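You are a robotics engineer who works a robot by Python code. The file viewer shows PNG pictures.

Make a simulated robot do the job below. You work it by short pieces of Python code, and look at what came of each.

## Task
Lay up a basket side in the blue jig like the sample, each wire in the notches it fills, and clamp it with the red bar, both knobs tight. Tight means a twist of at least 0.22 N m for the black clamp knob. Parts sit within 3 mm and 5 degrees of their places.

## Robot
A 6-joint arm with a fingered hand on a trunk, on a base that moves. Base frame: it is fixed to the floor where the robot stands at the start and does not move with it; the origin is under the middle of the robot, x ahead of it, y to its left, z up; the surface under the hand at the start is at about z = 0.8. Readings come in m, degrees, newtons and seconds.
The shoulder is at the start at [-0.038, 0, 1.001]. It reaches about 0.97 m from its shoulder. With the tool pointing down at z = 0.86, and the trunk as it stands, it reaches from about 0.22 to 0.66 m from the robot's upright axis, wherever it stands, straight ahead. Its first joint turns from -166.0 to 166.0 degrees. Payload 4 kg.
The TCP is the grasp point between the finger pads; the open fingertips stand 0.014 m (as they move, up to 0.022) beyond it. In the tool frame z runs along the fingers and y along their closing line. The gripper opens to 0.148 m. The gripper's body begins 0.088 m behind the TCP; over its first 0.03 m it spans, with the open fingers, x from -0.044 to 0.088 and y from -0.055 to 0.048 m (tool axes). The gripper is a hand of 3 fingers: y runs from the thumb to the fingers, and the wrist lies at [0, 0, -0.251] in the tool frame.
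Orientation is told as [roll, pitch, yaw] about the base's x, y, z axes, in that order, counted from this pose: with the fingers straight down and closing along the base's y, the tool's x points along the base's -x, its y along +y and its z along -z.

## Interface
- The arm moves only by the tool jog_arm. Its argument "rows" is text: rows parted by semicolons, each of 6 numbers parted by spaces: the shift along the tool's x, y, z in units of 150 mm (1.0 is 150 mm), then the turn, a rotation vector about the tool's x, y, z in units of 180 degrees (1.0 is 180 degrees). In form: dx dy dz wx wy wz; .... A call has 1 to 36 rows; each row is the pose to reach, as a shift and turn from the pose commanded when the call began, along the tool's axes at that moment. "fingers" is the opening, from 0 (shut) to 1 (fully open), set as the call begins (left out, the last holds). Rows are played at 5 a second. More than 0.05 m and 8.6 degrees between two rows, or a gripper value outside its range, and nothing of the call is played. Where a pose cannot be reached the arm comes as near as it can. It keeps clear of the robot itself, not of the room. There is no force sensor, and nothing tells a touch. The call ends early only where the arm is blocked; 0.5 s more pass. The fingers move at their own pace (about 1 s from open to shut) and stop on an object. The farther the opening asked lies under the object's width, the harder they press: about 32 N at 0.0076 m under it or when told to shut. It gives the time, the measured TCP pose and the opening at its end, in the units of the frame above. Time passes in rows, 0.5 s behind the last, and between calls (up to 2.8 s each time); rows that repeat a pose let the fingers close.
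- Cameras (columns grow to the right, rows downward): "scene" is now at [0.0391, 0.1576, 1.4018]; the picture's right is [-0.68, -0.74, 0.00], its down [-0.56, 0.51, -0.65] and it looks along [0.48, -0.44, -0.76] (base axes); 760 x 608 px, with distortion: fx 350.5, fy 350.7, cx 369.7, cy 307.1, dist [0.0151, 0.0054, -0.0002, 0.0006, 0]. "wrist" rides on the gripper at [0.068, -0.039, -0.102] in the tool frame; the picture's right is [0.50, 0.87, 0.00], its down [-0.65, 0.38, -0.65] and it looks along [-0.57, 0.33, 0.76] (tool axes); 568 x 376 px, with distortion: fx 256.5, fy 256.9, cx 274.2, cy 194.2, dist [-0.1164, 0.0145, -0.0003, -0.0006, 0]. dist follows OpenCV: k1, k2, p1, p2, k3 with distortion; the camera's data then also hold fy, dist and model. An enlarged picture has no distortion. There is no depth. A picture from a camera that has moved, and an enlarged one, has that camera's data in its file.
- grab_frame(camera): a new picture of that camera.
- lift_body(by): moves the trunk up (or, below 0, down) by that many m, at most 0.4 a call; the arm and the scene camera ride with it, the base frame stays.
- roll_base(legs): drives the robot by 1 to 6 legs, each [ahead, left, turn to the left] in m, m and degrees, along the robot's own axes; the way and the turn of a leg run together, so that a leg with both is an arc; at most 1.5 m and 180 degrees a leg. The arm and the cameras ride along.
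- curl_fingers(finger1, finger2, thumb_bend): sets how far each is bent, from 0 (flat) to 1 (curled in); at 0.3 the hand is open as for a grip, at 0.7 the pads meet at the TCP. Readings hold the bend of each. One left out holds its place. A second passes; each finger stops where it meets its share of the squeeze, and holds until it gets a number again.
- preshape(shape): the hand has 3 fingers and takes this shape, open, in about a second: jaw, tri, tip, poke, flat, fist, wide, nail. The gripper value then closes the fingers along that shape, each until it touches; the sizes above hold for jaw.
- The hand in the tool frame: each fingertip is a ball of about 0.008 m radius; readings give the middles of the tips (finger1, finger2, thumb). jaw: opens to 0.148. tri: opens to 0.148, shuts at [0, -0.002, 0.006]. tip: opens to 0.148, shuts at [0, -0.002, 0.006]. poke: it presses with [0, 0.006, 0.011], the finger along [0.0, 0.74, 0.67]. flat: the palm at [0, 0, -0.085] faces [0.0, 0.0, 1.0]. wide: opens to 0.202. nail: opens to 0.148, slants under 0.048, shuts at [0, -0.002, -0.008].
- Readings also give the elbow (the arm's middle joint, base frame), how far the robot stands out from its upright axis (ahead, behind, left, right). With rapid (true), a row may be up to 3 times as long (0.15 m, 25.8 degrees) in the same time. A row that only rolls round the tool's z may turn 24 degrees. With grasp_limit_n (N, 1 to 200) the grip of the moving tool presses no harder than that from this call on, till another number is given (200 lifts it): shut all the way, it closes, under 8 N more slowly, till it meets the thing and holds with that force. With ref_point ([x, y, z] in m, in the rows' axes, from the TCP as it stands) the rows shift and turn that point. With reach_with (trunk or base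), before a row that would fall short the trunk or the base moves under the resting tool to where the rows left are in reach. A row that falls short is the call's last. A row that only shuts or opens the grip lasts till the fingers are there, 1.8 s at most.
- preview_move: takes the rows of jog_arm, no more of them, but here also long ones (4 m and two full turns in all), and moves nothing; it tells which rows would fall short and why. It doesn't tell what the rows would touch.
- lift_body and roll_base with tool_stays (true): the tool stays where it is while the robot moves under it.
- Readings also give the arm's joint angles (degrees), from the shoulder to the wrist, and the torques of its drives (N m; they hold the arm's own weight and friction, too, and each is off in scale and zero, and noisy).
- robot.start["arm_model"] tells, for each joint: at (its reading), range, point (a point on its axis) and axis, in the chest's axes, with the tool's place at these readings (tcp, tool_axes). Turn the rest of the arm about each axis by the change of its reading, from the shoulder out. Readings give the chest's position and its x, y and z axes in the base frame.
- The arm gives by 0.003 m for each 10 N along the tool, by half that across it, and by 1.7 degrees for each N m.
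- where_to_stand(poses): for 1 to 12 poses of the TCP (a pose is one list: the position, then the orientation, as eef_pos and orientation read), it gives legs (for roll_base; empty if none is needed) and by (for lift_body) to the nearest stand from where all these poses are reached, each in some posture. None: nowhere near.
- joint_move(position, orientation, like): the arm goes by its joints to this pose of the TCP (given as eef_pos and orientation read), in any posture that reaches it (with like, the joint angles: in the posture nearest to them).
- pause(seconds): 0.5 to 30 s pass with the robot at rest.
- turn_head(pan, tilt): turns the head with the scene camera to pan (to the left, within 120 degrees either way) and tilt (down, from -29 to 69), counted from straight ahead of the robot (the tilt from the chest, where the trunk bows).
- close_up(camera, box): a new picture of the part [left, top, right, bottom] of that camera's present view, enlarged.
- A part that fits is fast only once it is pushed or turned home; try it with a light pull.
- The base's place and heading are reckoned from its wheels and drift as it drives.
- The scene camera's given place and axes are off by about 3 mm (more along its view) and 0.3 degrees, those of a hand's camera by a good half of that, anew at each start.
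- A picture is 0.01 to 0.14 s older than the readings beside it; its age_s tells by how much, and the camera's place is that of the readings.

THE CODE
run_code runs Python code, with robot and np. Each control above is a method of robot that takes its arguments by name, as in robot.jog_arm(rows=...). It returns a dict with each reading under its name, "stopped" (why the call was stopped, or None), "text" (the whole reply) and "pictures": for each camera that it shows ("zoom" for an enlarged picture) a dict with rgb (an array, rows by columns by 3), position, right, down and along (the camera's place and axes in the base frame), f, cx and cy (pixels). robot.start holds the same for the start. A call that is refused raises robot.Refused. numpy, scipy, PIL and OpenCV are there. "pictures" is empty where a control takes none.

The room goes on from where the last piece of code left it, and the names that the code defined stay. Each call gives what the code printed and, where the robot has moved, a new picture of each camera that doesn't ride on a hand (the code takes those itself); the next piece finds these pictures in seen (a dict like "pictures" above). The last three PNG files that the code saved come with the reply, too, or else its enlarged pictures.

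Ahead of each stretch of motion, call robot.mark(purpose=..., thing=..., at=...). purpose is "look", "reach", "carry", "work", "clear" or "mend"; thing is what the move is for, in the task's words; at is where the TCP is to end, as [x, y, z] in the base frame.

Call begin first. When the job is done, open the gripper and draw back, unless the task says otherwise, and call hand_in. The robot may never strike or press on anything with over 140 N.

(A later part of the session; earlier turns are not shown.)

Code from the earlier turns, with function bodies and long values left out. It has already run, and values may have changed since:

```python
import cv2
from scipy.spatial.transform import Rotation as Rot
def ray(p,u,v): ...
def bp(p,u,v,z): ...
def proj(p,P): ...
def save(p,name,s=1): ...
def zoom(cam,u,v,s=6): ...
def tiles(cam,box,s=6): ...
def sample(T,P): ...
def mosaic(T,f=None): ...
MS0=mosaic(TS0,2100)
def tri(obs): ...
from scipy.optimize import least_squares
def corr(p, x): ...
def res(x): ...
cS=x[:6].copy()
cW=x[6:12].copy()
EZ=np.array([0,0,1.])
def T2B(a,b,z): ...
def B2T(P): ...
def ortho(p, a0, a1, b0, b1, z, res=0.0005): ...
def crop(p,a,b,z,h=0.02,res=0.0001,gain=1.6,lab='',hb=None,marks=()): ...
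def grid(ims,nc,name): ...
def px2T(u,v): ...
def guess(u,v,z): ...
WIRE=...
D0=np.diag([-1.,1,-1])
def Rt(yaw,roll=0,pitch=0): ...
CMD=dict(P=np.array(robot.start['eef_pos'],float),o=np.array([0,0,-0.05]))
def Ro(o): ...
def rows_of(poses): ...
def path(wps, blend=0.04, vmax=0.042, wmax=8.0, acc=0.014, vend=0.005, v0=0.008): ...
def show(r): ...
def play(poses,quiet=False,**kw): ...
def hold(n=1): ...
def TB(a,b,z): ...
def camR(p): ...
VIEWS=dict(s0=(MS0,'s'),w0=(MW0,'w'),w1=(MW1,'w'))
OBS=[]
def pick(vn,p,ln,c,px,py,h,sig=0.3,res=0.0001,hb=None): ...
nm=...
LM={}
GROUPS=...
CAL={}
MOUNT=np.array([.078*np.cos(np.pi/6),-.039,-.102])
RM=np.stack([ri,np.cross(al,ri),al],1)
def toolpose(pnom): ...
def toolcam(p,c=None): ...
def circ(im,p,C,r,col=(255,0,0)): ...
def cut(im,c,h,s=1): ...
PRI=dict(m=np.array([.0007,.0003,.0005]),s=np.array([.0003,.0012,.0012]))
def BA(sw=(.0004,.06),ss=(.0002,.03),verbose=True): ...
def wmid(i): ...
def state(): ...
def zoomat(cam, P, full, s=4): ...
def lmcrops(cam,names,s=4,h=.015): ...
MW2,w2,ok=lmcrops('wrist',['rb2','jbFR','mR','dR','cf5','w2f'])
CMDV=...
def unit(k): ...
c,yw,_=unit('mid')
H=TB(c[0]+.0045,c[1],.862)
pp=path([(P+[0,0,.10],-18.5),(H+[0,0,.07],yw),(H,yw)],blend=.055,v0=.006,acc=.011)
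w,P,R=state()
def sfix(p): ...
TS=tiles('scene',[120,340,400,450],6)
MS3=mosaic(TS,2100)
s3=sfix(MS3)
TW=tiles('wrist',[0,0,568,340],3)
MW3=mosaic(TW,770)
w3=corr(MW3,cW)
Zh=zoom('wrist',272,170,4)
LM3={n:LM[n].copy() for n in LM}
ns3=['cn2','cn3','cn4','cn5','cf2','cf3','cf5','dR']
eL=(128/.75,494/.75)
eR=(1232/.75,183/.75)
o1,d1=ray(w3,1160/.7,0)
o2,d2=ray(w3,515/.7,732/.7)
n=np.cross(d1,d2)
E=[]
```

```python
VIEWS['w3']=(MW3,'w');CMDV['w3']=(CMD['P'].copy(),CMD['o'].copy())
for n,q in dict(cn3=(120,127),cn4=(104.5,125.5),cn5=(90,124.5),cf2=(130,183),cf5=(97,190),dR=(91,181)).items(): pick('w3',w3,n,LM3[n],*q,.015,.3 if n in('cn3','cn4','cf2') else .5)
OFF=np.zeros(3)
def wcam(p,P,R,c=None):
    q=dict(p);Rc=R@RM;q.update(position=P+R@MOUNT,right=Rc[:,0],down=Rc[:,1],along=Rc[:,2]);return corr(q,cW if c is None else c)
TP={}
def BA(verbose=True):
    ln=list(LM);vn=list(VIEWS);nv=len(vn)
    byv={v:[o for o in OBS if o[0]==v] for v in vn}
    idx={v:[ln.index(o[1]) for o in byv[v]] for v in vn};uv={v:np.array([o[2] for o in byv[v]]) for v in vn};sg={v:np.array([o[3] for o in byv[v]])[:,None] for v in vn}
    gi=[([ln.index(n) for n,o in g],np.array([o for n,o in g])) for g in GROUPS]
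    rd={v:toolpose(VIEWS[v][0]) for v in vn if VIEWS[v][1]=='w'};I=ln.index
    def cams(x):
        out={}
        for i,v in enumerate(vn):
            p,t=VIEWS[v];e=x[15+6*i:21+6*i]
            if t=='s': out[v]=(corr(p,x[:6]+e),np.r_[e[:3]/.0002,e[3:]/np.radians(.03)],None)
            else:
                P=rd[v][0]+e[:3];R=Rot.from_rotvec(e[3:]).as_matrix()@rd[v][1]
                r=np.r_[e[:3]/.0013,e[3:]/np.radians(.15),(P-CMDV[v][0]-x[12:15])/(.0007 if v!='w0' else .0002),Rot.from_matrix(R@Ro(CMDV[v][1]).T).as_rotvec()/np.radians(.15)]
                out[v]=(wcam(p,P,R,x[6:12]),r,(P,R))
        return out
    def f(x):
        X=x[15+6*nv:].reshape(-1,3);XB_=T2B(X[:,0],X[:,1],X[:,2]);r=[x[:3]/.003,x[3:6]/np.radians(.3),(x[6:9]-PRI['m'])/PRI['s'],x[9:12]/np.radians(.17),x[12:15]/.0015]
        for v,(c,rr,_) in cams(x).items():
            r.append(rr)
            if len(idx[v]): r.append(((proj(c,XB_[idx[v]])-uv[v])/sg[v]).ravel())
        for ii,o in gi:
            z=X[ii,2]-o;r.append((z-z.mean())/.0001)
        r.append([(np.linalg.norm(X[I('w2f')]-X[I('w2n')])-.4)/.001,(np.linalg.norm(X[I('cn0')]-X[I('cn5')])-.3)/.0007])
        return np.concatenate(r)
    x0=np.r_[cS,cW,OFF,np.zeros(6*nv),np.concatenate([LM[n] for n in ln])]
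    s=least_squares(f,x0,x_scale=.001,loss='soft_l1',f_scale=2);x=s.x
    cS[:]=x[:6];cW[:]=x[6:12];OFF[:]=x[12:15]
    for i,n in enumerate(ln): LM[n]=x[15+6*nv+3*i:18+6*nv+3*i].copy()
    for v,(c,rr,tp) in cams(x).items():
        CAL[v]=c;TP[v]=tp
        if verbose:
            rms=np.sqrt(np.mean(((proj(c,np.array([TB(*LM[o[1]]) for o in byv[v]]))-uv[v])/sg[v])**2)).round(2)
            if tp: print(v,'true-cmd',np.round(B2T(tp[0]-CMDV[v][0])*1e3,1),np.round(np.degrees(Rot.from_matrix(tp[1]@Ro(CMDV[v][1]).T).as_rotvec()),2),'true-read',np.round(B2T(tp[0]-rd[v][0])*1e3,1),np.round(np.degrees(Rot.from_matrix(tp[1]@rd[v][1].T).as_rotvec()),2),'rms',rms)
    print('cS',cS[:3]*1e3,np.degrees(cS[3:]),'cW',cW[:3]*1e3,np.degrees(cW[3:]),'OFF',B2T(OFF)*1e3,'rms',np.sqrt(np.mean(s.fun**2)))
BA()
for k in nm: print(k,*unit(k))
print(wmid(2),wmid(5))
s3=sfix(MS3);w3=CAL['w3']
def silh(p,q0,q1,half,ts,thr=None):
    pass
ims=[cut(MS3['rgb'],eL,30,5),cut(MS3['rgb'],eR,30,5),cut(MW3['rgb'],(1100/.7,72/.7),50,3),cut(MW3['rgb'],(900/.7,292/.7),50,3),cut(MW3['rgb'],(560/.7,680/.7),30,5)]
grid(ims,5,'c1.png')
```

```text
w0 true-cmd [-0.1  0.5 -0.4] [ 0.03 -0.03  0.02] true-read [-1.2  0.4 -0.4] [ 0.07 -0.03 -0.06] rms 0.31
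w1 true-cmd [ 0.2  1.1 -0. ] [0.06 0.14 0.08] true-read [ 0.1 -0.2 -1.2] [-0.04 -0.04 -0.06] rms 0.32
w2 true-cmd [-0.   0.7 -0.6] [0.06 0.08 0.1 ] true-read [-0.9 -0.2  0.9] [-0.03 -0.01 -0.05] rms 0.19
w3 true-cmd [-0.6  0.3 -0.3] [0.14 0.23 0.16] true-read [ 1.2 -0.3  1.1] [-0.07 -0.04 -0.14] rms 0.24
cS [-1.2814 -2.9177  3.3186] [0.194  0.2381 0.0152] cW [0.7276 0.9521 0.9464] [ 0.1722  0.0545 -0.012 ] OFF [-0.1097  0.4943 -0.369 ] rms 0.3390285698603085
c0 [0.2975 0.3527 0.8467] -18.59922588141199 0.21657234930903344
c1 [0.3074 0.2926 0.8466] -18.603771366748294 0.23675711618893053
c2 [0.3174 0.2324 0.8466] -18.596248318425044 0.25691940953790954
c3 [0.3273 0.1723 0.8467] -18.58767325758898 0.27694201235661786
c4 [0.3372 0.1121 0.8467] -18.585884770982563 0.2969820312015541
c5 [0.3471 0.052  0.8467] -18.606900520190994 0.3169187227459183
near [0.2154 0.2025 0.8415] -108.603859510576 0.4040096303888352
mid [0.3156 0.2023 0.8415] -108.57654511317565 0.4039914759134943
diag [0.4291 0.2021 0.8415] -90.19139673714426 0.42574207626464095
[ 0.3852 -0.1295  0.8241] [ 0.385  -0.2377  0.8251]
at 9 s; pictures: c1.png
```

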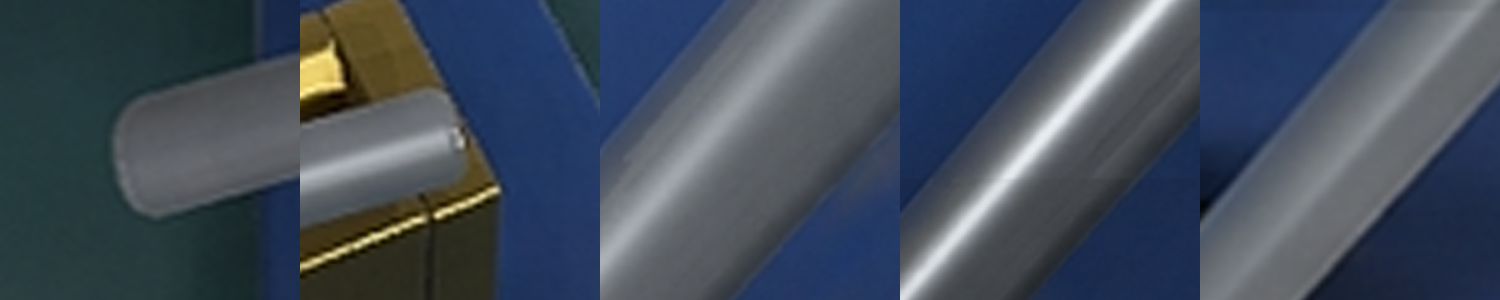

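```python
from scipy.ndimage import map_coordinates,gaussian_filter
def edges(p,A,B,rad,ts,win=.0015):
    # silhouette edge rays of a rod A-B in picture p
    im=p.setdefault('_g',gaussian_filter(p['rgb'].astype(np.float32),(0.8,0.8,0)));H,W=im.shape[:2];out=[]
    u=(B-A)/np.linalg.norm(B-A)
    for t in ts:
        C=A+(B-A)*t
        if (C-p['position'])@p['along']<.02: continue
        n=np.cross(u,C-p['position']);n/=np.linalg.norm(n)
        for sgn in(-1,1):
            s=sgn*rad+np.linspace(-win,win,41)
            prof=0;okk=True
            for dl in(-.001,0,.001):
                uv=proj(p,C+u*dl+np.outer(s,n))
                if uv.min()<2 or uv[:,0].max()>W-3 or uv[:,1].max()>H-3: okk=False;break
                prof=prof+np.stack([map_coordinates(im[...,c],[uv[:,1],uv[:,0]],order=1) for c in range(3)],1)/3
            if not okk or prof.sum(1).min()<3: continue
            ch=(prof[:,2]+.5*prof[:,1]-1.5*prof[:,0])/(prof.sum(1)+20)
            g=np.gradient(ch)*sgn
            j=np.argmax(g[2:-2])+2
            if g[j]<.006: continue
            k=slice(j-2,j+3);ww=np.maximum(g[k],0)**2;sj=(s[k]*ww).sum()/ww.sum()
            d=C+sj*n-p['position'];out.append((p['position'],d/np.linalg.norm(d),sgn,t))
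    return out
def fitrod(A,B,rad,views,ends=(),Lk=None,wins=(.003,.0015,.001),prior=.02,verbose=True):
    A0=A.copy();B0=B.copy()
    for win in wins:
        Es=[edges(p,A,B,rad,ts,win) for p,ts in views];E=[e for x_ in Es for e in x_]
        O=np.array([e[0] for e in E]);Dd=np.array([e[1] for e in E]);Sg=np.array([e[2] for e in E]);Vi=np.concatenate([[i]*len(x_) for i,x_ in enumerate(Es)]).astype(int)
        def f(x):
            a_,b_=x[:3],x[3:6];u=(b_-a_)/np.linalg.norm(b_-a_);n=np.cross(u,Dd);n/=np.linalg.norm(n,axis=1)[:,None]
            r=[(np.sum((O-a_)*n,1)-Sg*(rad+x[6:][Vi]))/.00015,(a_-A0)/prior,(b_-B0)/prior,x[6:]/.0002]
            for j,p,uv in ends:
                o,d=ray(p,*uv);X=(a_,b_)[j];r.append([((X-o)-d*((X-o)@d))@u/.0002])
            if Lk: r.append([(np.linalg.norm(b_-a_)-Lk)/.0003])
            return np.concatenate(r)
        s=least_squares(f,np.r_[A,B,np.zeros(len(views))],x_scale=.001,loss='cauchy',f_scale=1.5);A,B=s.x[:3],s.x[3:6]
    if verbose: print('n',[len(e) for e in Es],'inl',[int((np.abs(s.fun[:len(E)])[Vi==i]<2).sum()) for i in range(len(Es))],'dr',s.x[6:]*1e3,'L',np.linalg.norm(B-A).round(4),B2T(A),B2T(B))
    return A,B
eL=(128/.75-2,494/.75+1.6);eR=(1232/.75,183/.75-3.2)
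o1,d1=ray(w3,1100/.7-6.3,72/.7);o2,d2=ray(w3,560/.7,680/.7);n=np.cross(d1,d2)
E=[]
for e in (eL,eR):
    o,d=ray(s3,*e);E.append(o+d*((o1-o)@n)/(d@n));print(B2T(E[-1]))
print(np.linalg.norm(E[0]-E[1]))
A,B=fitrod(E[0],E[1],.003,[(s3,np.linspace(0.01,.99,80)),(w3,np.linspace(.25,.99,80))],ends=[(0,s3,eL),(1,s3,eR)],Lk=.4)
Pt,Rl=TP['w3'];print('in tool',Rl.T@(A-Pt),Rl.T@(B-Pt),Rl.T@((A+B)/2-Pt));print(LM['mL'],LM['mR'])
```

```text
[0.3268 0.3998 0.8829]
[0.3019 0.0018 0.8593]
0.39942530921856656
n [132, 114] inl [129, 106] dr [0.1007 0.0031] L 0.3998 [0.3274 0.4004 0.8818] [0.3014 0.002  0.8602]
in tool [ 0.1981  0.0099 -0.0199] [-0.2002 -0.0177  0.0014] [-0.0011 -0.0039 -0.0093]
[0.3159 0.4043 0.8415] [0.3153 0.0003 0.8415]
at 9 s; pictures: none, as the robot has not moved
```

```python
def align(A,B,k,z,flip=False):
    # command that brings rod A-B (A over first notch of k) level at height z over its notches
    a_,b_=[TB(*LM[n]) for n in nm[k]];u1=(b_-a_);u1[2]=0;u1/=np.linalg.norm(u1);u0=(B-A)/np.linalg.norm(B-A)
    ax=np.cross(u0,u1);dR=Rot.from_rotvec(ax/np.linalg.norm(ax)*np.arcsin(np.linalg.norm(ax))).as_matrix()
    C1=(a_+b_)/2;C1[2]=z;C0=(A+B)/2
    P=C1+dR@(CMD['P']-C0);o=Rot.from_matrix(dR@Ro(CMD['o'])@D0).as_euler('xyz',degrees=True)
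    o[2]=CMD['o'][2]+(o[2]-CMD['o'][2]+180)%360-180
    return P,o
ZL=LM['mL'][2];ZC=LM['cn0'][2]
P,o=align(A,B,'mid',ZL+.008);print(B2T(P),o)
robot.mark(purpose='carry',thing='long rod',at=list(P-[0,0,.013]))
r=play(path([(P,o)],vmax=.012,wmax=1.5,v0=.004,acc=.004,vend=.003))
def lookrod(A,B,rad,Lk,wt=(.25,.99),sc=6,name='c1.png'):
    ps=[];full=sfix(seen_scene())
    for t in np.linspace(.03,.97,3 if Lk>.28 else 2):
        uv=proj(full,A+(B-A)*t)[0];ps.append(zoom('scene',uv[0],uv[1],sc))
    s=sfix(mosaic(ps,2100));zw=zoom('wrist',284,160,1.15)
    w=wcam(zw,CMD['P']+OFF,Ro(CMD['o']))
    return s,w
def seen_scene(): 
    p=robot.grab_frame(camera='scene')['pictures']['scene'];assert np.linalg.norm(p['position']-MS0['position'])<.0006 and np.linalg.norm(p['along']-MS0['along'])<.001,(p['position'],p['along']);return p
def pred(k,z,Lk):
    a_,b_=[TB(*LM[n]) for n in nm[k]];u=(b_-a_)/np.linalg.norm(b_-a_);C=(a_+b_)/2;C[2]=z;return C-u*Lk/2,C+u*Lk/2
A1,B1=pred('mid',ZL+.008,.4)
s4,w4=lookrod(A1,B1,.003,.4)
A,B=fitrod(A1,B1,.003,[(s4,np.linspace(0.01,.99,80)),(w4,np.linspace(.25,.99,80))],Lk=.4)
grid([crop(s4,*B2T(X),h=.02,lab='end') for X in (A1,B1)],2,'c1.png');save(w4,'w.png',1.5)
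```

```text
[0.32   0.203  0.8404] [  -0.108    -3.0948 -104.7528]
t 10.9 T [0.3206 0.2026 0.8388] err mm [ 0.6 -0.4 -1.6] ori [-0.2, -3.0, -104.8] open 0.0028 stop None
  q [-15.1, 11.1, 0.0, 118.7, -8.2, 41.3, 35.8] tau [-0.61, -16.01, -0.29, -5.68, -0.13, 0.16, 0.08] tips [[0.0044, 0.0004, 0.0048], [-0.0051, 0.0004, 0.0045], [-0.0003, -0.0082, 0.0031]] chest [-0.067, -0.0002, 1.0068]
n [136, 98] inl [130, 87] dr [ 0.0335 -0.1664] L 0.4 [0.3108 0.402  0.8647] [0.3122 0.0021 0.8545]
at 11 s; pictures: scene, c1.png, w.png
```

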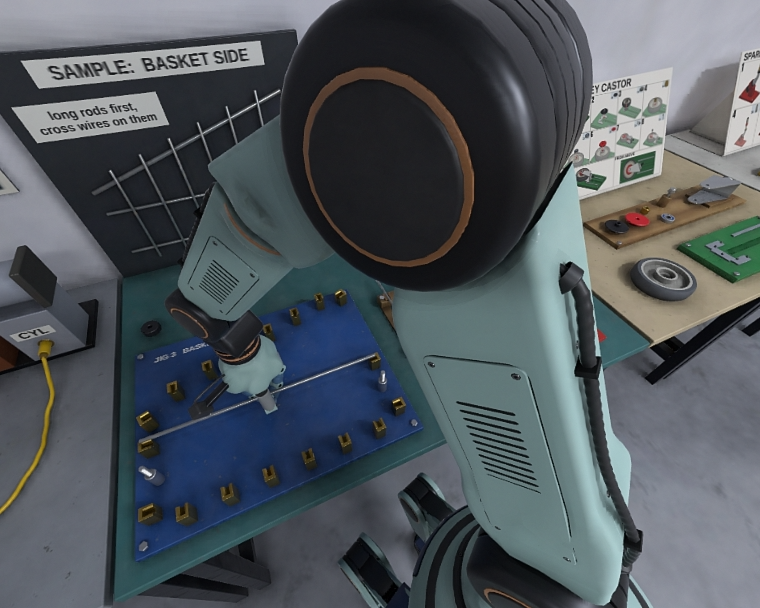

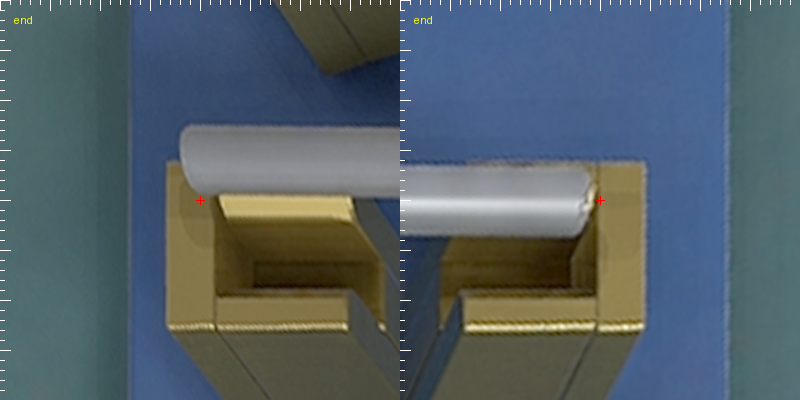

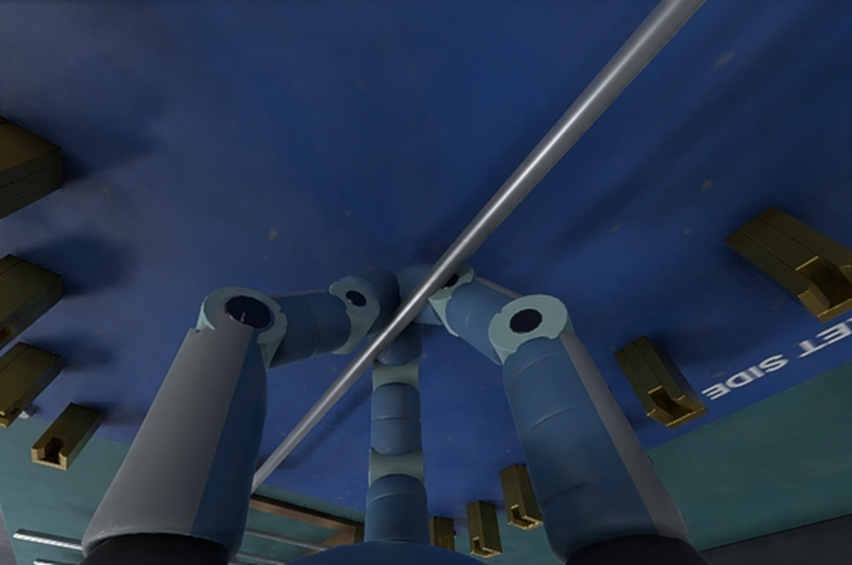

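```python
DIM=dict(c=.0159,n=.0171,m=.0171,d=.0191,wall=.005,slot=.0138,zp=.8105)
def notch_edges(cam):
    out=[]
    for k,ns in nm.items():
        for j in (0,1):
            C=TB(*LM[ns[j]]);u=TB(*LM[ns[1-j]])-C;u[2]=0;u/=np.linalg.norm(u);v=np.cross(EZ,u);h=DIM[k[0]]/2
            b0=C-u*DIM['wall'];f0=C+u*DIM['slot'];dz=EZ*(C[2]-DIM['zp'])
            vis=lambda n,X:(cam-X)@n>0
            Es=[(b0-v*h,b0+v*h,EZ,-u),(b0+v*h,f0+v*h,EZ,v),(b0-v*h,f0-v*h,EZ,-v)]
            for s in(1,-1):
                Es+=[(b0+s*v*h,b0+s*v*h-dz,-u,s*v),(f0+s*v*h-EZ*.002,f0+s*v*h-dz,u,s*v)]
            for X0,X1,n1,n2 in Es:
                if vis(n1,X0)!=vis(n2,X0):
                    for t in (.15,.3,.5,.7,.85): out.append((X0+(X1-X0)*t,(X1-X0)/np.linalg.norm(X1-X0),n1+n2,ns[j]))
    return out
def find_edges(p,win):
    im=p.setdefault('_g',gaussian_filter(p['rgb'].astype(np.float32),(0.8,0.8,0)));H,W=im.shape[:2];res=[]
    for X,e,no,n_ in notch_edges(p['position']):
        if (X-p['position'])@p['along']<.04: continue
        n=np.cross(e,X-p['position']);n/=np.linalg.norm(n);n*=np.sign(n@no)
        s=np.linspace(-win,win,41);uv=proj(p,X+np.outer(s,n))
        if uv.min()<2 or uv[:,0].max()>W-3 or uv[:,1].max()>H-3: continue
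        pr=np.stack([map_coordinates(im[...,c],[uv[:,1],uv[:,0]],order=1) for c in range(3)],1)
        if pr.sum(1).min()<5: continue
        y=pr[:,0]-pr[:,2];g=-np.gradient(y);j=np.argmax(g[4:-4])+4
        if not(y[:j-2].max()>8 and y[j+3:].min()<-8): continue
        k=slice(j-3,j+4);ww=np.maximum(g[k],0)**2;sj=(s[k]*ww).sum()/ww.sum()
        res.append((X,e,proj(p,X+sj*n)[0],np.sign(np.cross(e,X-p['position'])@no),n_,sj))
    return res
def register(p,wins=(.004,.002,.001,.001),sp=.003,sr=.4,verbose=True):
    p0=p;x=np.zeros(6)
    for win in wins:
        E=find_edges(p,win);p0['_g']=p['_g']
        if len(E)<12: print('few edges',len(E));return p0
        X=np.array([e[0] for e in E]);T=np.array([e[1] for e in E]);U=np.array([e[2] for e in E])
        def f(x):
            q=corr(p0,x);a_=proj(q,X);t=proj(q,X+T*.001)-a_;t/=np.linalg.norm(t,axis=1)[:,None];d=U-a_
            return np.r_[(d[:,0]*t[:,1]-d[:,1]*t[:,0])/.7,x[:3]/sp,x[3:]/np.radians(sr)]
        s=least_squares(f,x,x_scale=.001,loss='cauchy',f_scale=1.5);x=s.x;p=corr(p0,x)
    if verbose: print('reg n',len(E),'inl',int((np.abs(s.fun[:len(E)])<2).sum()),'notches',len({e[4] for e in E}),'d mm',np.round(B2T(p['position']-p0['position'])*1e3,2),'deg',np.round(np.degrees(x[3:]),2),'med',np.median(np.abs(s.fun[:len(E)])).round(2))
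    return p
E=find_edges(CAL['s0'],.001);print(len(E))
for n in LM:
    e=[q[5]*1e3 for q in E if q[4]==n]
    if e: print(n,len(e),np.round([np.mean(e[i:i+5]) for i in range(0,len(e),5)],2))
for v in ('s0','w0','w1','w3'): register(CAL[v])
w4r=register(w4)
```

```text
236
cn0 8 [ 0.06 -0.07]
cf0 15 [ 0.01  0.04 -0.28]
cn1 8 [ 0.07 -0.1 ]
cf1 16 [-0.01  0.06 -0.13 -0.15]
cn2 11 [ 0.11 -0.1  -0.81]
cf2 16 [-0.06  0.08 -0.16 -0.04]
cn3 15 [ 0.11  0.04 -0.09]
cf3 20 [-0.06  0.1  -0.11  0.03]
cn4 9 [-0.04 -0.32]
cf4 17 [-0.02 -0.02 -0.12 -0.42]
cn5 5 [0.01]
cf5 16 [-0.05 -0.19 -0.25 -0.8 ]
nL 12 [ 0.04  0.01 -0.25]
nR 11 [-0.13  0.14 -0.48]
mL 15 [-0.    0.04 -0.29]
mR 12 [-0.16  0.01 -0.37]
dL 16 [-0.05 -0.05 -0.29 -0.2 ]
dR 14 [-0.23  0.16 -0.31]
reg n 243 inl 237 notches 18 d mm [-0.66 -0.18  0.06] deg [ 0.03 -0.02  0.01] med 0.34
reg n 128 inl 125 notches 11 d mm [-0.57 -0.41  0.05] deg [-0.03 -0.04  0.02] med 0.29
reg n 92 inl 84 notches 7 d mm [ 0.27 -0.26  0.18] deg [0.08 0.03 0.04] med 0.35
reg n 135 inl 133 notches 10 d mm [ 0.06 -0.04 -0.03] deg [-0.03 -0.04 -0.01] med 0.55
reg n 51 inl 50 notches 6 d mm [ 2.4   0.55 -0.46] deg [ 0.28 -0.08  0.15] med 0.22
at 11 s; pictures: none, as the robot has not moved
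```

```python
def endray(p,X,u,rad,win=.004):
    # ray through the tip of the rod's outline at end X (u points outward)
    im=p.setdefault('_g',gaussian_filter(p['rgb'].astype(np.float32),(0.8,0.8,0)));H,W=im.shape[:2]
    d=X-p['position'];d/=np.linalg.norm(d);n=np.cross(u,d);n/=np.linalg.norm(n);w=np.cross(n,u);e=u-d*(u@d);w*=np.sign(w@e)
    X0=X+w*(rad-.0003);s=np.linspace(-win,win,81);uv=proj(p,X0+np.outer(s,u))
    if uv.min()<2 or uv[:,0].max()>W-3 or uv[:,1].max()>H-3: return None
    pr=np.stack([map_coordinates(im[...,c],[uv[:,1],uv[:,0]],order=1) for c in range(3)],1)
    nr=pr/(pr.sum(1,keepdims=True)+15);ref=np.median(nr[:8],0);ch=np.linalg.norm(nr-ref,axis=1)
    if np.abs(ref[0]-ref[2])>.05: return None
    top=np.percentile(ch[-25:],50)
    if top<.04: return None
    j=len(s)-1
    k=np.where(ch<top*.4)[0];k=k[k<76]
    idx=[i for i in range(8,76) if ch[i:i+6].min()>top*.4]
    if not idx: return None
    return proj(p,X0+s[idx[0]]*u)[0],w
def fitrod(A,B,rad,views,Lk=None,wins=(.004,.002,.001,.001),prior=.02,endviews=(0,),extra=None):
    A0=A.copy();B0=B.copy()
    for it,win in enumerate(wins):
        Es=[edges(p,A,B,rad,ts,win) for p,ts in views];E=[e for x_ in Es for e in x_]
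        O=np.array([e[0] for e in E]);Dd=np.array([e[1] for e in E]);Sg=np.array([e[2] for e in E]);Vi=np.concatenate([[i]*len(x_) for i,x_ in enumerate(Es)]).astype(int)
        u0=(B-A)/np.linalg.norm(B-A);ends=[]
        if it>0:
            for vi in endviews:
                for j,(X,sg) in enumerate(((A,-1),(B,1))):
                    q=endray(views[vi][0],X,u0*sg,rad,.005 if it==1 else .003)
                    if q: ends.append((j,vi,ray(views[vi][0],*q[0]),q[1]))
        nv=len(views)
        def f(x):
            a_,b_=x[:3],x[3:6];u=(b_-a_)/np.linalg.norm(b_-a_);n=np.cross(u,Dd);n/=np.linalg.norm(n,axis=1)[:,None]
            r=[(np.sum((O-a_)*n,1)-Sg*(rad+x[6:6+nv][Vi])+x[6+nv:][Vi])/.00015,(a_-A0)/prior,(b_-B0)/prior,x[6:6+nv]/.0002,x[6+nv:]/.00015]
            for j,vi,(o,d),w in ends:
                X=(a_,b_)[j]+w*(rad-.0003);e=u-d*(u@d);r.append([(X-o)@e/np.linalg.norm(e)/.0002])
            if Lk: r.append([(np.linalg.norm(b_-a_)-Lk)/.0003])
            return np.concatenate(r)
        s=least_squares(f,np.r_[A,B,np.zeros(2*nv)],x_scale=.001,loss='soft_l1',f_scale=1.);A,B=s.x[:3],s.x[3:6]
    print('n',[len(e) for e in Es],'inl',[int((np.abs(s.fun[:len(E)])[Vi==i]<2).sum()) for i in range(len(Es))],'dr,off',np.round(s.x[6:]*1e3,2),'ends',[(e[0],e[1]) for e in ends],np.round(s.fun[len(E)+6+2*nv:],1),'L',np.linalg.norm(B-A).round(4),B2T(A),B2T(B))
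    return A,B
TSn=np.linspace(0.01,.99,80);TWn=np.linspace(.25,.99,80)
A,B=fitrod(A1,B1,.003,[(s4,TSn),(w4r,TWn)],Lk=.4)
print(B2T(A1),B2T(B1))
def tool_from_cam(p):
    q=toolcam(p);Rm=camR(q);R=camR(p)@Rm.T;return p['position']-R@q['position'],R
Pt,Rl=tool_from_cam(w4r);print(B2T(Pt-CMD['P'])*1e3,'in tool',Rl.T@(A-Pt),Rl.T@(B-Pt),Rl.T@((A+B)/2-Pt))
A_,B_=fitrod(E0:=TB(.3274,.4004,.8818),TB(.3014,.002,.8602),.003,[(s3,TSn),(w3,TWn)],Lk=.4)
```

```text
n [3, 8] inl [1, 7] dr,off [-0.07 -0.38 -0.04  0.04] ends [] [-0.] L 0.4 [0.266  0.3825 0.9589] [0.3491 0.0154 0.8236]
[0.3158 0.4023 0.8495] [0.3153 0.0023 0.8495]
[ 1.8781  1.3501 -1.2143] in tool [ 0.1752 -0.0451 -0.1284] [-0.1893  0.0154  0.0249] [-0.007  -0.0148 -0.0517]
n [5, 23] inl [2, 22] dr,off [ 0.16 -2.25  0.29  1.11] ends [] [0.] L 0.4 [0.2674 0.3761 1.0017] [0.3063 0.0006 0.8696]
at 11 s; pictures: none, as the robot has not moved
```

```python
def line2d(p,A,B,rad,ts,wins=(.006,.002,.001)):
    # rod's plane through the camera: returns shifted A,B (moved only across the line of sight)
    rng=np.random.default_rng(0)
    for win in wins:
        E=edges(p,A,B,rad,ts,win)
        if len(E)<10: return None
        u=(B-A)/np.linalg.norm(B-A);n=np.cross(u,A-p['position']);n/=np.linalg.norm(n)
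        t=np.array([e[3] for e in E]);sg=np.array([e[2] for e in E])
        off=np.array([np.linalg.norm(A+(B-A)*e[3]-e[0])*(e[1]@n)/np.sqrt(1-(e[1]@n)**2)-e[2]*rad for e in E])
        best=None
        for _ in range(300):
            i,j=rng.choice(len(E),2,replace=False)
            if abs(t[i]-t[j])<.15: continue
            k=np.abs(off-(off[i]+(off[j]-off[i])*(t-t[i])/(t[j]-t[i])))<.0004
            sc=k.sum()+2*min((k&(sg>0)).sum(),(k&(sg<0)).sum())
            if best is None or sc>best[0]: best=(sc,k)
        k=best[1];c=np.linalg.lstsq(np.stack([1-t[k],t[k],sg[k]],1),off[k],rcond=None)[0]
        A=A+n*c[0];B=B+n*c[1]
    return dict(A=A,B=B,n=int(k.sum()),N=len(E),t=(t[k].min(),t[k].max()),dr=c[2],p=p)
def fitrod(A,B,rad,views,Lk,prior=.006,endviews=(0,),sig=(.00012,.00025),verbose=True):
    Ls=[];ends=[]
    for vi,(p,ts) in enumerate(views):
        l=line2d(p,A,B,rad,ts)
        if l is None: print('no line in view',vi);continue
        l['sig']=sig[vi];Ls.append(l);u=(l['B']-l['A'])/np.linalg.norm(l['B']-l['A'])
        if vi in endviews:
            for j,(X,sg) in enumerate(((l['A'],-1),(l['B'],1))):
                q=endray(p,X,u*sg,rad,.006)
                if q: ends.append((j,vi,ray(p,*q[0]),q[1]))
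    def f(x):
        a_,b_=x[:3],x[3:6];u=(b_-a_)/np.linalg.norm(b_-a_);r=[]
        for l in Ls:
            n=np.cross(l['B']-l['A'],l['A']-l['p']['position']);n/=np.linalg.norm(n)
            r+=[(a_+(b_-a_)*t-l['A'])@n/l['sig'] for t in l['t']]
        for j,vi,(o,d),w in ends:
            X=(a_,b_)[j]+w*(rad-.0003);e=u-d*(u@d);r.append((X-o)@e/np.linalg.norm(e)/.00025)
        r.append((np.linalg.norm(b_-a_)-Lk)/.0003)
        return np.r_[r,(a_-A)/prior,(b_-B)/prior]
    s=least_squares(f,np.r_[A,B],x_scale=.001);sd=np.sqrt(np.diag(np.linalg.inv(s.jac.T@s.jac)))
    if verbose:
        print('lines',[(l['n'],l['N'],np.round(l['t'],2).tolist(),round(l['dr']*1e3,2)) for l in Ls],'ends',[(e[0],e[1]) for e in ends],'res',np.round(s.fun[:-6],1),'sdz',np.round(sd[[2,5]]*1e3,1))
        print('  ends-target mm (a,b,z):',np.round(B2T(s.x[:3]-A)*1e3,1),np.round(B2T(s.x[3:]-B)*1e3,1))
    return s.x[:3],s.x[3:]
A,B=fitrod(A1,B1,.003,[(s4,TSn),(w4r,TWn)],.4)
print(B2T(A),B2T(B),'in tool',Rl.T@(A-Pt),Rl.T@(B-Pt),Rl.T@((A+B)/2-Pt))
A_,B_=fitrod(TB(.3274,.4004,.8818),TB(.3014,.002,.8602),.003,[(s3,TSn),(w3,TWn)],.4)
```

```text
lines [(134, 137, [0.01, 0.98], np.float64(0.09)), (92, 104, [0.26, 0.81], np.float64(0.12))] ends [(0, 0), (1, 0)] res [ 0.2  0.1 -0.5 -0.1  0.1 -0.1  0.1] sdz [1.6 2.2]
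  ends-target mm (a,b,z): [3.1 1.5 1.6] [ 0.2  1.5 -0.6]
[0.319  0.4039 0.8511] [0.3156 0.0038 0.8489] in tool [ 0.1985  0.0095 -0.0218] [-0.1999 -0.0188  0.0003] [-0.0007 -0.0046 -0.0107]
lines [(130, 132, [0.01, 0.94], np.float64(0.1)), (108, 113, [0.26, 0.84], np.float64(0.0))] ends [(0, 0), (1, 0)] res [ 0.1  0.1 -0.3 -0.2  0.1 -0.1  0.1] sdz [1.6 1.9]
  ends-target mm (a,b,z): [-0.6 -0.3  0.9] [-0.1 -0.5  0.2]
at 11 s; pictures: none, as the robot has not moved
```

```python
def zmatch(p,q,box,zs,res=.0004):
    sc=[]
    for z in zs:
        u,v=[cv2.cvtColor(ortho(x_,*box,z,res),cv2.COLOR_RGB2GRAY).astype(np.float32) for x_ in (p,q)]
        u=gaussian_filter(u,1)-gaussian_filter(u,8);v=gaussian_filter(v,1)-gaussian_filter(v,8);sc.append((u*v).sum()/np.sqrt((u*u).sum()*(v*v).sum()))
    return zs[int(np.argmax(sc))],max(sc)
print('plate',zmatch(CAL['s0'],CAL['w0'],(.48,.51,.24,.39),np.arange(.806,.816,.0002)))
print('table',zmatch(CAL['s0'],CAL['w0'],(.55,.60,-.11,.1),np.arange(.796,.808,.0002)))
print('bolts',LM['jbFL'],LM['kL'],ZL,ZC)
```

```text
plate (np.float64(0.8109999999999995), np.float32(0.989515))
table (np.float64(0.7991999999999997), np.float32(0.45790115))
bolts [0.5189 0.4141 0.8151] [0.587  0.3943 0.8194] 0.8414777554892946 0.8466599437269204
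at 11 s; pictures: none, as the robot has not moved
```

```python
P1,o1=align(A,B,'mid',ZL+.005);P2,o2=align(A,B,'mid',ZL-.0047);print(B2T(P1),o1,B2T(P2))
r=play(path([(P1,o1),(P2,o2)],blend=.002,vmax=.005,wmax=.6,v0=.003,acc=.002,vend=.002))
A1,B1=pred('mid',ZL-.0047,.4)
def lookrod(A,B,Lk,sc=6):
    ps=[];full=sfix(seen_scene())
    for t in np.linspace(.05,.95,3 if Lk>.28 else 2):
        uv=proj(full,A+(B-A)*t)[0];ps.append(zoom('scene',uv[0],uv[1],sc))
    s=sfix(mosaic(ps,2100))
    zw=mosaic(tiles('wrist',[0,0,568,340],2),560)
    return s,register(wcam(zw,CMD['P']+OFF,Ro(CMD['o'])))
s5,w5=lookrod(A1,B1,.4)
A,B=fitrod(A1,B1,.003,[(s5,TSn),(w5,TWn)],.4)
grid([crop(s5,*B2T(X)[:2],ZL,h=.02,lab='end') for X in (A1,B1)],2,'c1.png');save(w5,'w.png',.8)
```

```text
[0.3183 0.2014 0.8369] [  -0.1304   -3.4116 -104.3385] [0.3183 0.2014 0.8272]
t 12.2 T [0.3177 0.2015 0.8267] err mm [-0.6  0.1 -0.5] ori [0.2, -3.1, -104.4] open 0.0027 stop None
  q [-15.3, 12.1, 0.0, 120.1, -9.4, 38.7, 36.7] tau [-0.4, -15.87, -0.27, -4.72, 0.01, 0.14, 0.0] tips [[0.0044, 0.0004, 0.0048], [-0.0051, 0.0004, 0.0045], [0.0002, -0.0061, 0.0029]] chest [-0.0671, -0.0003, 1.0069]
reg n 83 inl 83 notches 9 d mm [-0.43 -0.07 -0.55] deg [-0.01  0.35  0.19] med 0.34
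lines [(129, 130, [0.03, 0.97], np.float64(0.13)), (123, 126, [0.26, 0.88], np.float64(0.12))] ends [(0, 0), (1, 0)] res [-0.6 -0.5  1.5  0.6 -0.3  0.3 -0.4] sdz [1.8 2.5]
  ends-target mm (a,b,z): [-0.2 -0.4 -0.9] [-1.2 -0.3  2. ]
at 12 s; pictures: scene, c1.png, w.png
```

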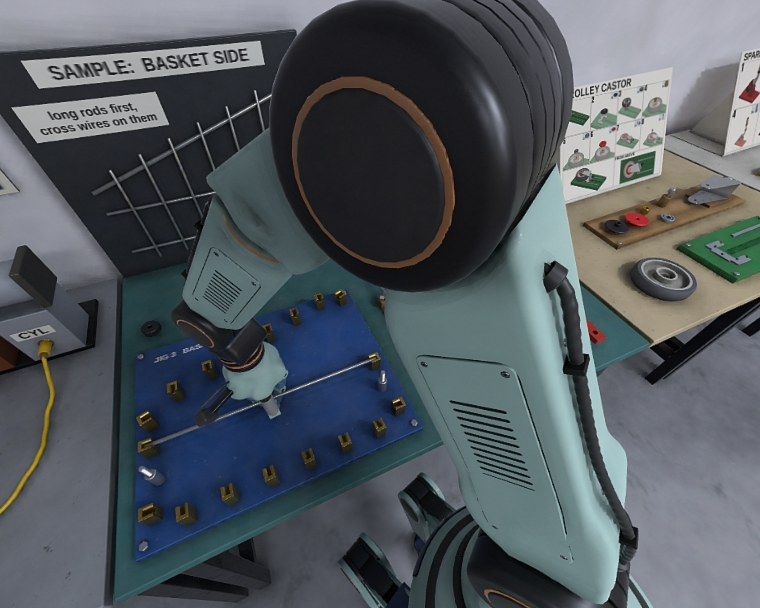

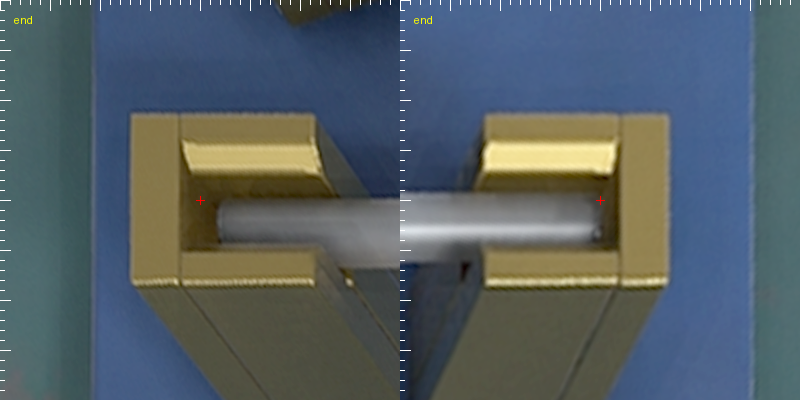

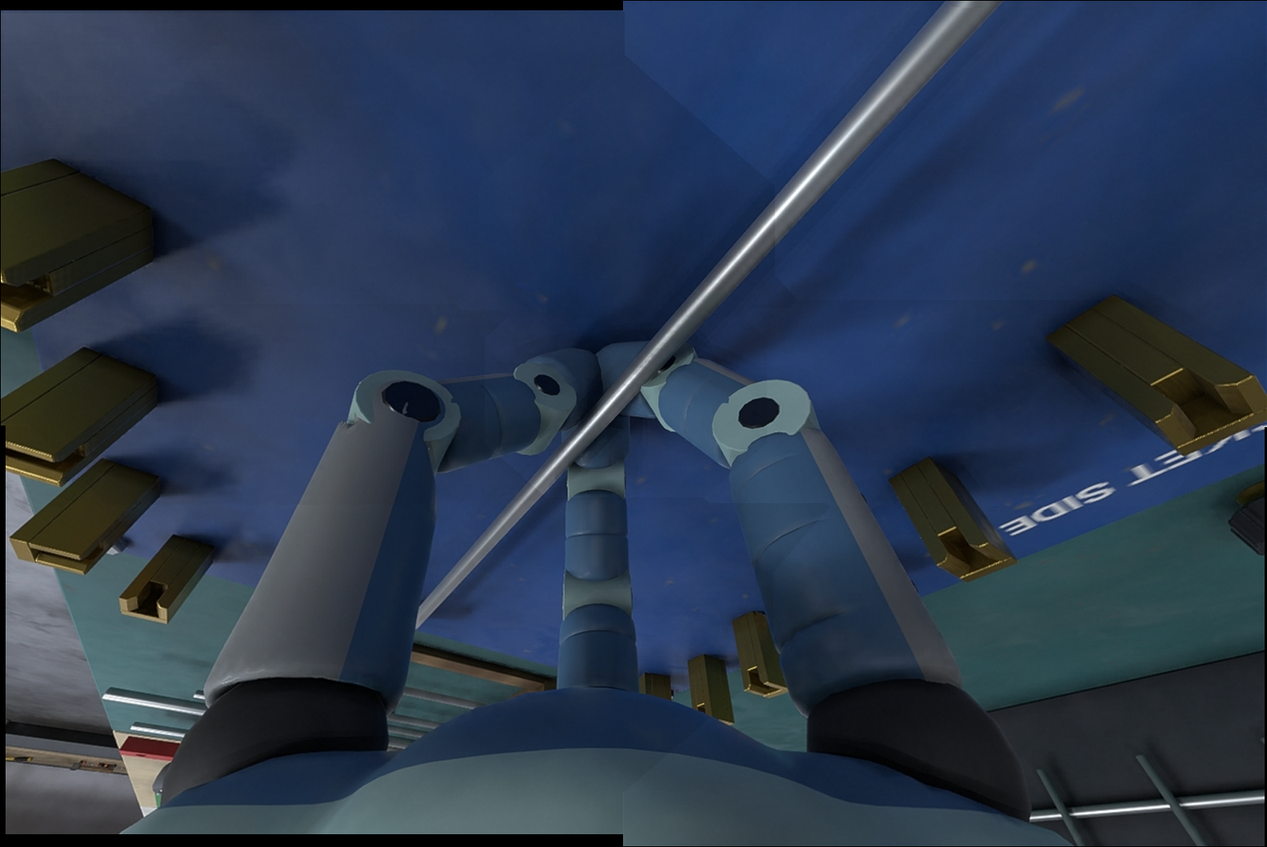

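```python
g=robot.grab_frame(camera='wrist');print(g['pictures']['wrist']['age_s'],g['pictures']['wrist']['position'],g.get('time'))
zw=mosaic(tiles('wrist',[0,0,568,340],2),560);w5b=register(wcam(zw,CMD['P']+OFF,Ro(CMD['o'])))
print(zw['position'],B2T(w5b['position']-w5['position'])*1e3)
for i in range(1,10): print(i,wmid(i),np.linalg.norm(LM[f'w{i}f']-LM.get(f'w{i}n',LM[f'w{i}f'])))
```

```text
0.118 [0.3452 0.1718 0.9236] None
reg n 84 inl 84 notches 9 d mm [-0.4  -0.08 -0.5 ] deg [0.01 0.35 0.2 ] med 0.39
[0.3452 0.1718 0.9236] [ 0.0271 -0.0139  0.0415]
1 [ 0.3853 -0.0934  0.8236] 0.27363098555572735
2 [ 0.3852 -0.1295  0.8241] 0.40047683652374194
3 [ 0.385  -0.1655  0.8236] 0.21371601306727211
4 [ 0.385  -0.2016  0.8236] 0.31370313083042034
5 [ 0.385  -0.2377  0.8251] 0.4223076053830579
6 [ 0.3849 -0.2737  0.8236] 0.25361723014109705
7 [ 0.3849 -0.3098  0.8236] 0.29371980447631063
8 [ 0.385  -0.3464  0.8241] 0.0
9 [ 0.3847 -0.3819  0.8236] 0.23375014752422482
at 12 s; pictures: 166_zoom.png, 167_zoom.png, 168_zoom.png
```

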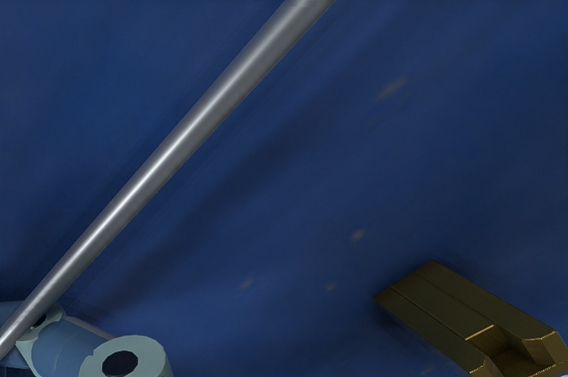

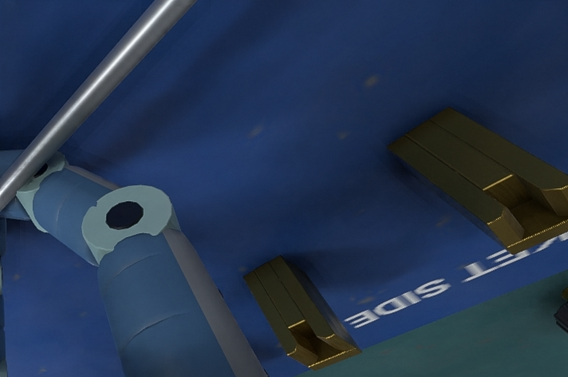

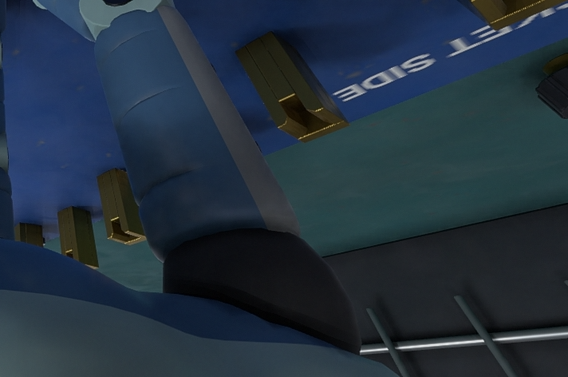

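```python
def path(wps,blend=0.04,vmax=0.042,wmax=8.0,acc=0.012,v0=0.006,tail=(.0012,.004,.009,.016,.024,.033)):
    k=vmax/wmax
    Q=[np.r_[CMD['P'],CMD['o']*k]]+[np.r_[P,(np.array([0,0,o]) if np.isscalar(o) else np.array(o))*k] for P,o in wps]
    nrm=lambda d:max(np.linalg.norm(d[:3]),np.linalg.norm(d[3:]))
    pts=[Q[0]]
    for i in range(1,len(Q)-1):
        bl=blend[i-1] if isinstance(blend,(list,tuple)) else blend
        l0=nrm(Q[i]-Q[i-1]);l1=nrm(Q[i+1]-Q[i]);fr0=.5 if i>1 else .95;fr1=.5 if i<len(Q)-2 else .95
        s=Q[i]+(Q[i-1]-Q[i])*min(bl/l0,fr0);e=Q[i]+(Q[i+1]-Q[i])*min(bl/l1,fr1)
        for t in np.linspace(0,1,15): pts.append((1-t)**2*s+2*t*(1-t)*Q[i]+t*t*e)
    pts.append(Q[-1]);pts=np.array(pts)
    S=np.r_[0,np.cumsum([nrm(d)+1e-12 for d in np.diff(pts,axis=0)])];L=S[-1]
    for n in range(1,200):
        v=np.minimum(np.minimum(v0+acc*np.arange(n),np.r_[tail,[1]*200][:n][::-1]),vmax)
        if v.sum()>=L: break
    s=np.cumsum(v)*L/v.sum()
    X=np.stack([np.interp(s,S,pts[:,j]) for j in range(6)],1)
    return [(q[:3],q[3:]/k) for q in X]
OPN=.026/.148
robot.mark(purpose='clear',thing='long rod',at=list(CMD['P']+[0,0,.001]))
play([(CMD['P']+[0,0,.001],CMD['o'])],fingers=OPN)
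m=wmid(8);m[0]=.3849
G=TB(m[0],m[1]+.0042-.0006,m[2]+.005+.0012);YR=-18.6
robot.mark(purpose='reach',thing='long rod',at=list(G))
P=CMD['P'].copy()
pp=path([(np.r_[P[:2],.925],CMD['o']),(np.r_[G[:2],.925],YR),(G,YR)],blend=.06);print(len(pp))
r=play(pp)
w,P,R=state();save(w,'w.png',2)
```

```text
t 12.9 T [0.3191 0.2011 0.8275] err mm [ 0.8 -0.3 -0.7] ori [0.2, -3.1, -104.4] open 0.0187 stop None
  q [-15.1, 12.0, 0.0, 120.0, -9.3, 38.8, 36.5] tau [-0.54, -15.46, -0.31, -4.62, -0.02, 0.1, 0.07] tips [[0.0112, 0.0062, 0.0033], [-0.0109, 0.0068, 0.0037], [0.0001, -0.0156, 0.0052]] chest [-0.067, -0.0003, 1.0068]
23
t 17.8 T [ 0.3851 -0.3427  0.8297] err mm [ 0.2  0.1 -0.6] ori [0.2, 0.1, -18.8] open 0.0251 stop None
  q [58.6, 30.0, 0.0, 95.2, 12.7, 49.7, -137.7] tau [3.01, -20.55, -0.54, -5.92, -0.02, 0.14, 0.03] tips [[0.0177, 0.0099, 0.0058], [-0.0183, 0.0093, 0.0056], [0.0006, -0.0214, 0.0064]] chest [-0.0671, -0.0002, 1.0068]
tool(cam) [ 0.3854 -0.3417  0.8303] err mm [ 0.5  1.1 -0. ] ori [  0.14   0.1  -18.78] err [ 0.14  0.1  -0.18]
at 18 s; pictures: scene, w.png
```

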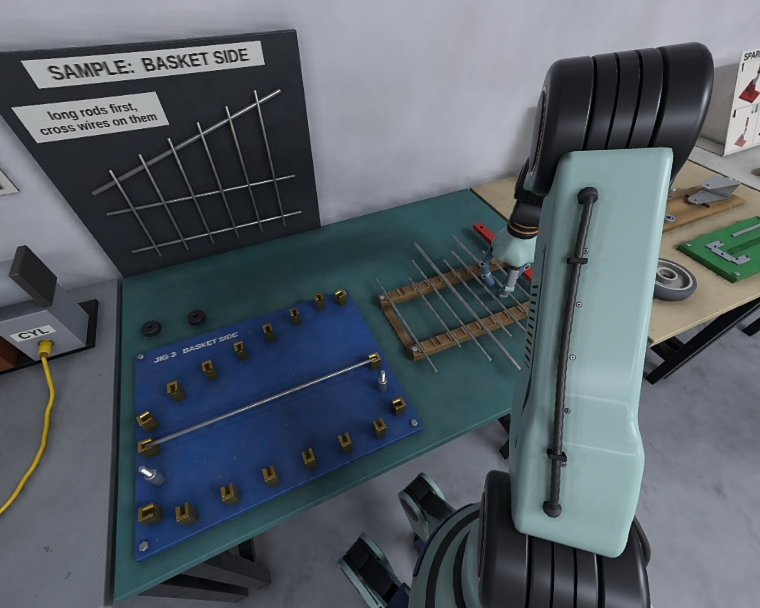

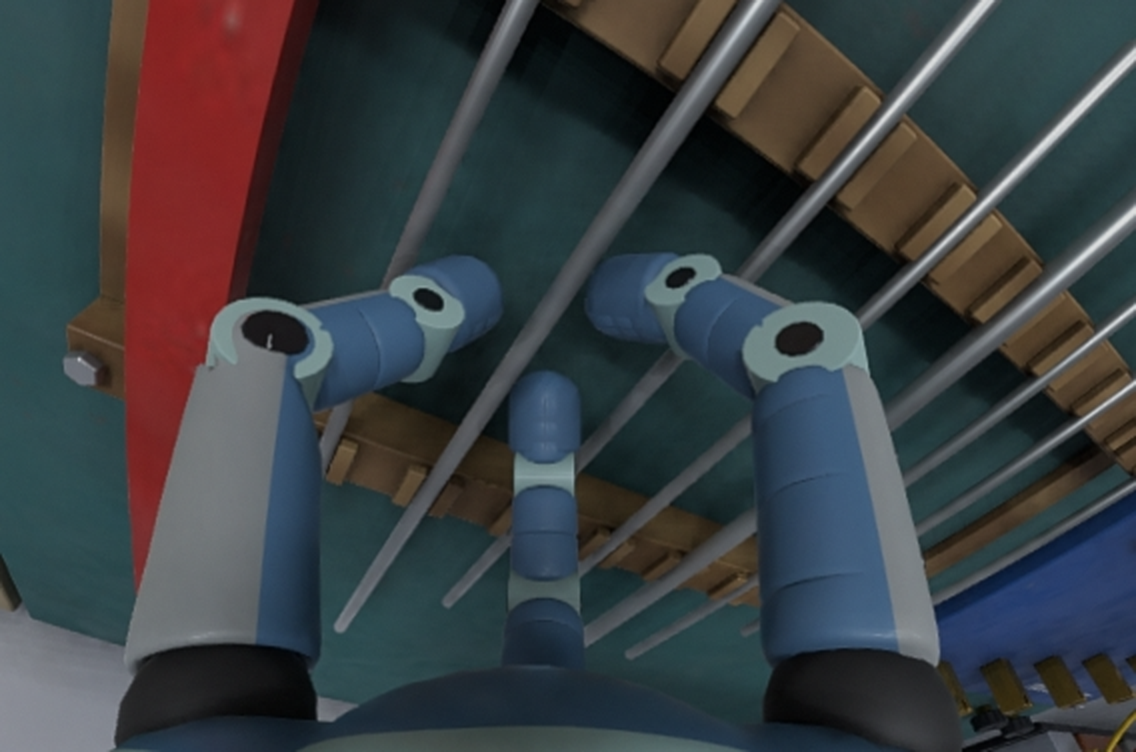

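```python
LM['w8n']=LM['w8f']-(LM['w2f']-LM['w2n'])
LEFT=[1,3,4,5,6,7,8,9]
def wire_ab(i): return TB(*LM[f'w{i}n']),TB(*LM[f'w{i}f'])
def regrack(p,wins=(.003,.0015,.001),verbose=True):
    p0=p;x=np.zeros(6)
    for win in wins:
        E=[];EN=[]
        for i in LEFT:
            A,B=wire_ab(i);rad=WIRE[i][2]/2;u=(B-A)/np.linalg.norm(B-A)
            for e in edges(p,A,B,rad,np.linspace(.02,.98,40),win): E.append((A,u,rad*e[2],camR(p).T@e[1],np.linalg.norm(A+(B-A)*e[3]-p['position'])))
            q=endray(p,B,u,rad,win*2.5)
            if q: EN.append((B+q[1]*(rad-.0003),u,camR(p).T@ray(p,*q[0])[1]))
        p0['_g']=p['_g']
        Aa,Uu,Rr,Dc,Ds=[np.array([e[k] for e in E]) for k in range(5)]
        def f(x):
            q=corr(p0,x);R=camR(q);D=Dc@R.T;n=np.cross(Uu,D);n/=np.linalg.norm(n,axis=1)[:,None]
            r=[(np.sum((q['position']-Aa)*n,1)-Rr)/(.0001+Ds*.001),x[:3]/.002,x[3:]/np.radians(.25)]
            for X,u,dc in EN:
                d=R@dc;e=u-d*(u@d);r.append([(X-q['position'])@e/np.linalg.norm(e)/.0003])
            return np.concatenate(r)
        s=least_squares(f,x,x_scale=.001,loss='cauchy',f_scale=1.5);x=s.x;p=corr(p0,x)
    if verbose: print('rack n',len(E),'inl',int((np.abs(s.fun[:len(E)])<2).sum()),'ends',np.round(s.fun[len(E)+6:],1),'med',np.median(np.abs(s.fun[:len(E)])).round(2))
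    return p
def wristview(): return wcam(mosaic(tiles('wrist',[0,0,568,340],2),560),CMD['P']+OFF,Ro(CMD['o']))
def ingrip(i):
    p=regrack(wristview());Pt,Rl=tool_from_cam(p);A,B=wire_ab(i)
    print('true-cmd mm',np.round(B2T(Pt-CMD['P'])*1e3,1),'rot',np.round(np.degrees(Rot.from_matrix(Rl@Ro(CMD['o']).T).as_rotvec()),2),'wire mid in tool mm',np.round(Rl.T@((A+B)/2-Pt)*1e3,1));return p,Pt,Rl
w6,Pt,Rl=ingrip(8)
_p=regrack(wcam(MW2,*TP['w2']));print(B2T(_p['position']-CAL['w2']['position'])*1e3)
save(w6,'w.png',.6)
```

```text
rack n 229 inl 224 ends [ 0.3 -0.2 -0.1 -0.1] med 0.41
true-cmd mm [ 0.4  0.7 -0.7] rot [ 0.18  0.08 -0.16] wire mid in tool mm [ 0.5 -3.7  5.5]
rack n 13 inl 13 ends [0.] med 0.15
[0.2798 0.0894 0.117 ]
at 18 s; pictures: w.png
```

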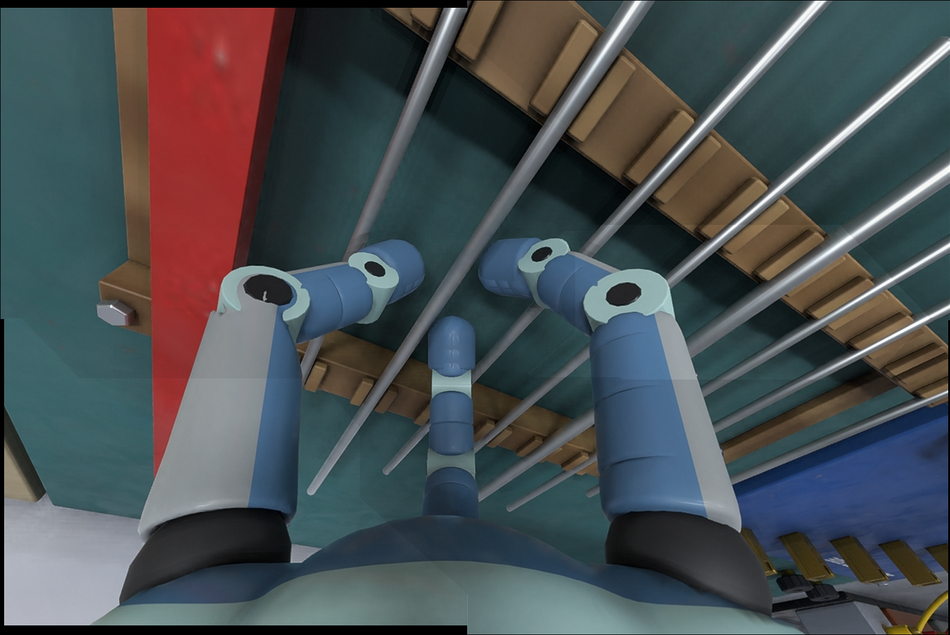

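```python
P=CMD['P']-[0,0,.0008]
r=play([(P,CMD['o'])]*2,fingers=.009/.148,grasp_limit_n=10)
w7,Pt,Rl=ingrip(8)
Zh=zoom('wrist',272,165,3);tp=np.array(r['fingertips']);p=toolcam(Zh);im=Zh['rgb'].copy();[circ(im,p,t,.008) for t in tp];save(im,'zh.png',1.6)
```

```text
t 19.1 T [ 0.3849 -0.3416  0.8294] err mm [-0.   1.2 -0.1] ori [0.2, 0.1, -18.8] open 0.0117 stop None
  q [58.6, 30.1, 0.0, 95.2, 12.8, 49.6, -137.7] tau [3.14, -20.74, -0.36, -5.88, -0.12, -0.02, -0.01] tips [[0.0071, 0.0045, 0.0026], [-0.0066, 0.0058, 0.0032], [0.0, -0.0123, 0.0042]] chest [-0.067, -0.0003, 1.0068]
rack n 230 inl 212 ends [ 0.   0.1  0.2 -0.3] med 0.45
true-cmd mm [ 1.1  0.5 -0.7] rot [ 0.2   0.19 -0.01] wire mid in tool mm [ 1.2 -3.5  4.7]
at 19 s; pictures: scene, zh.png
```

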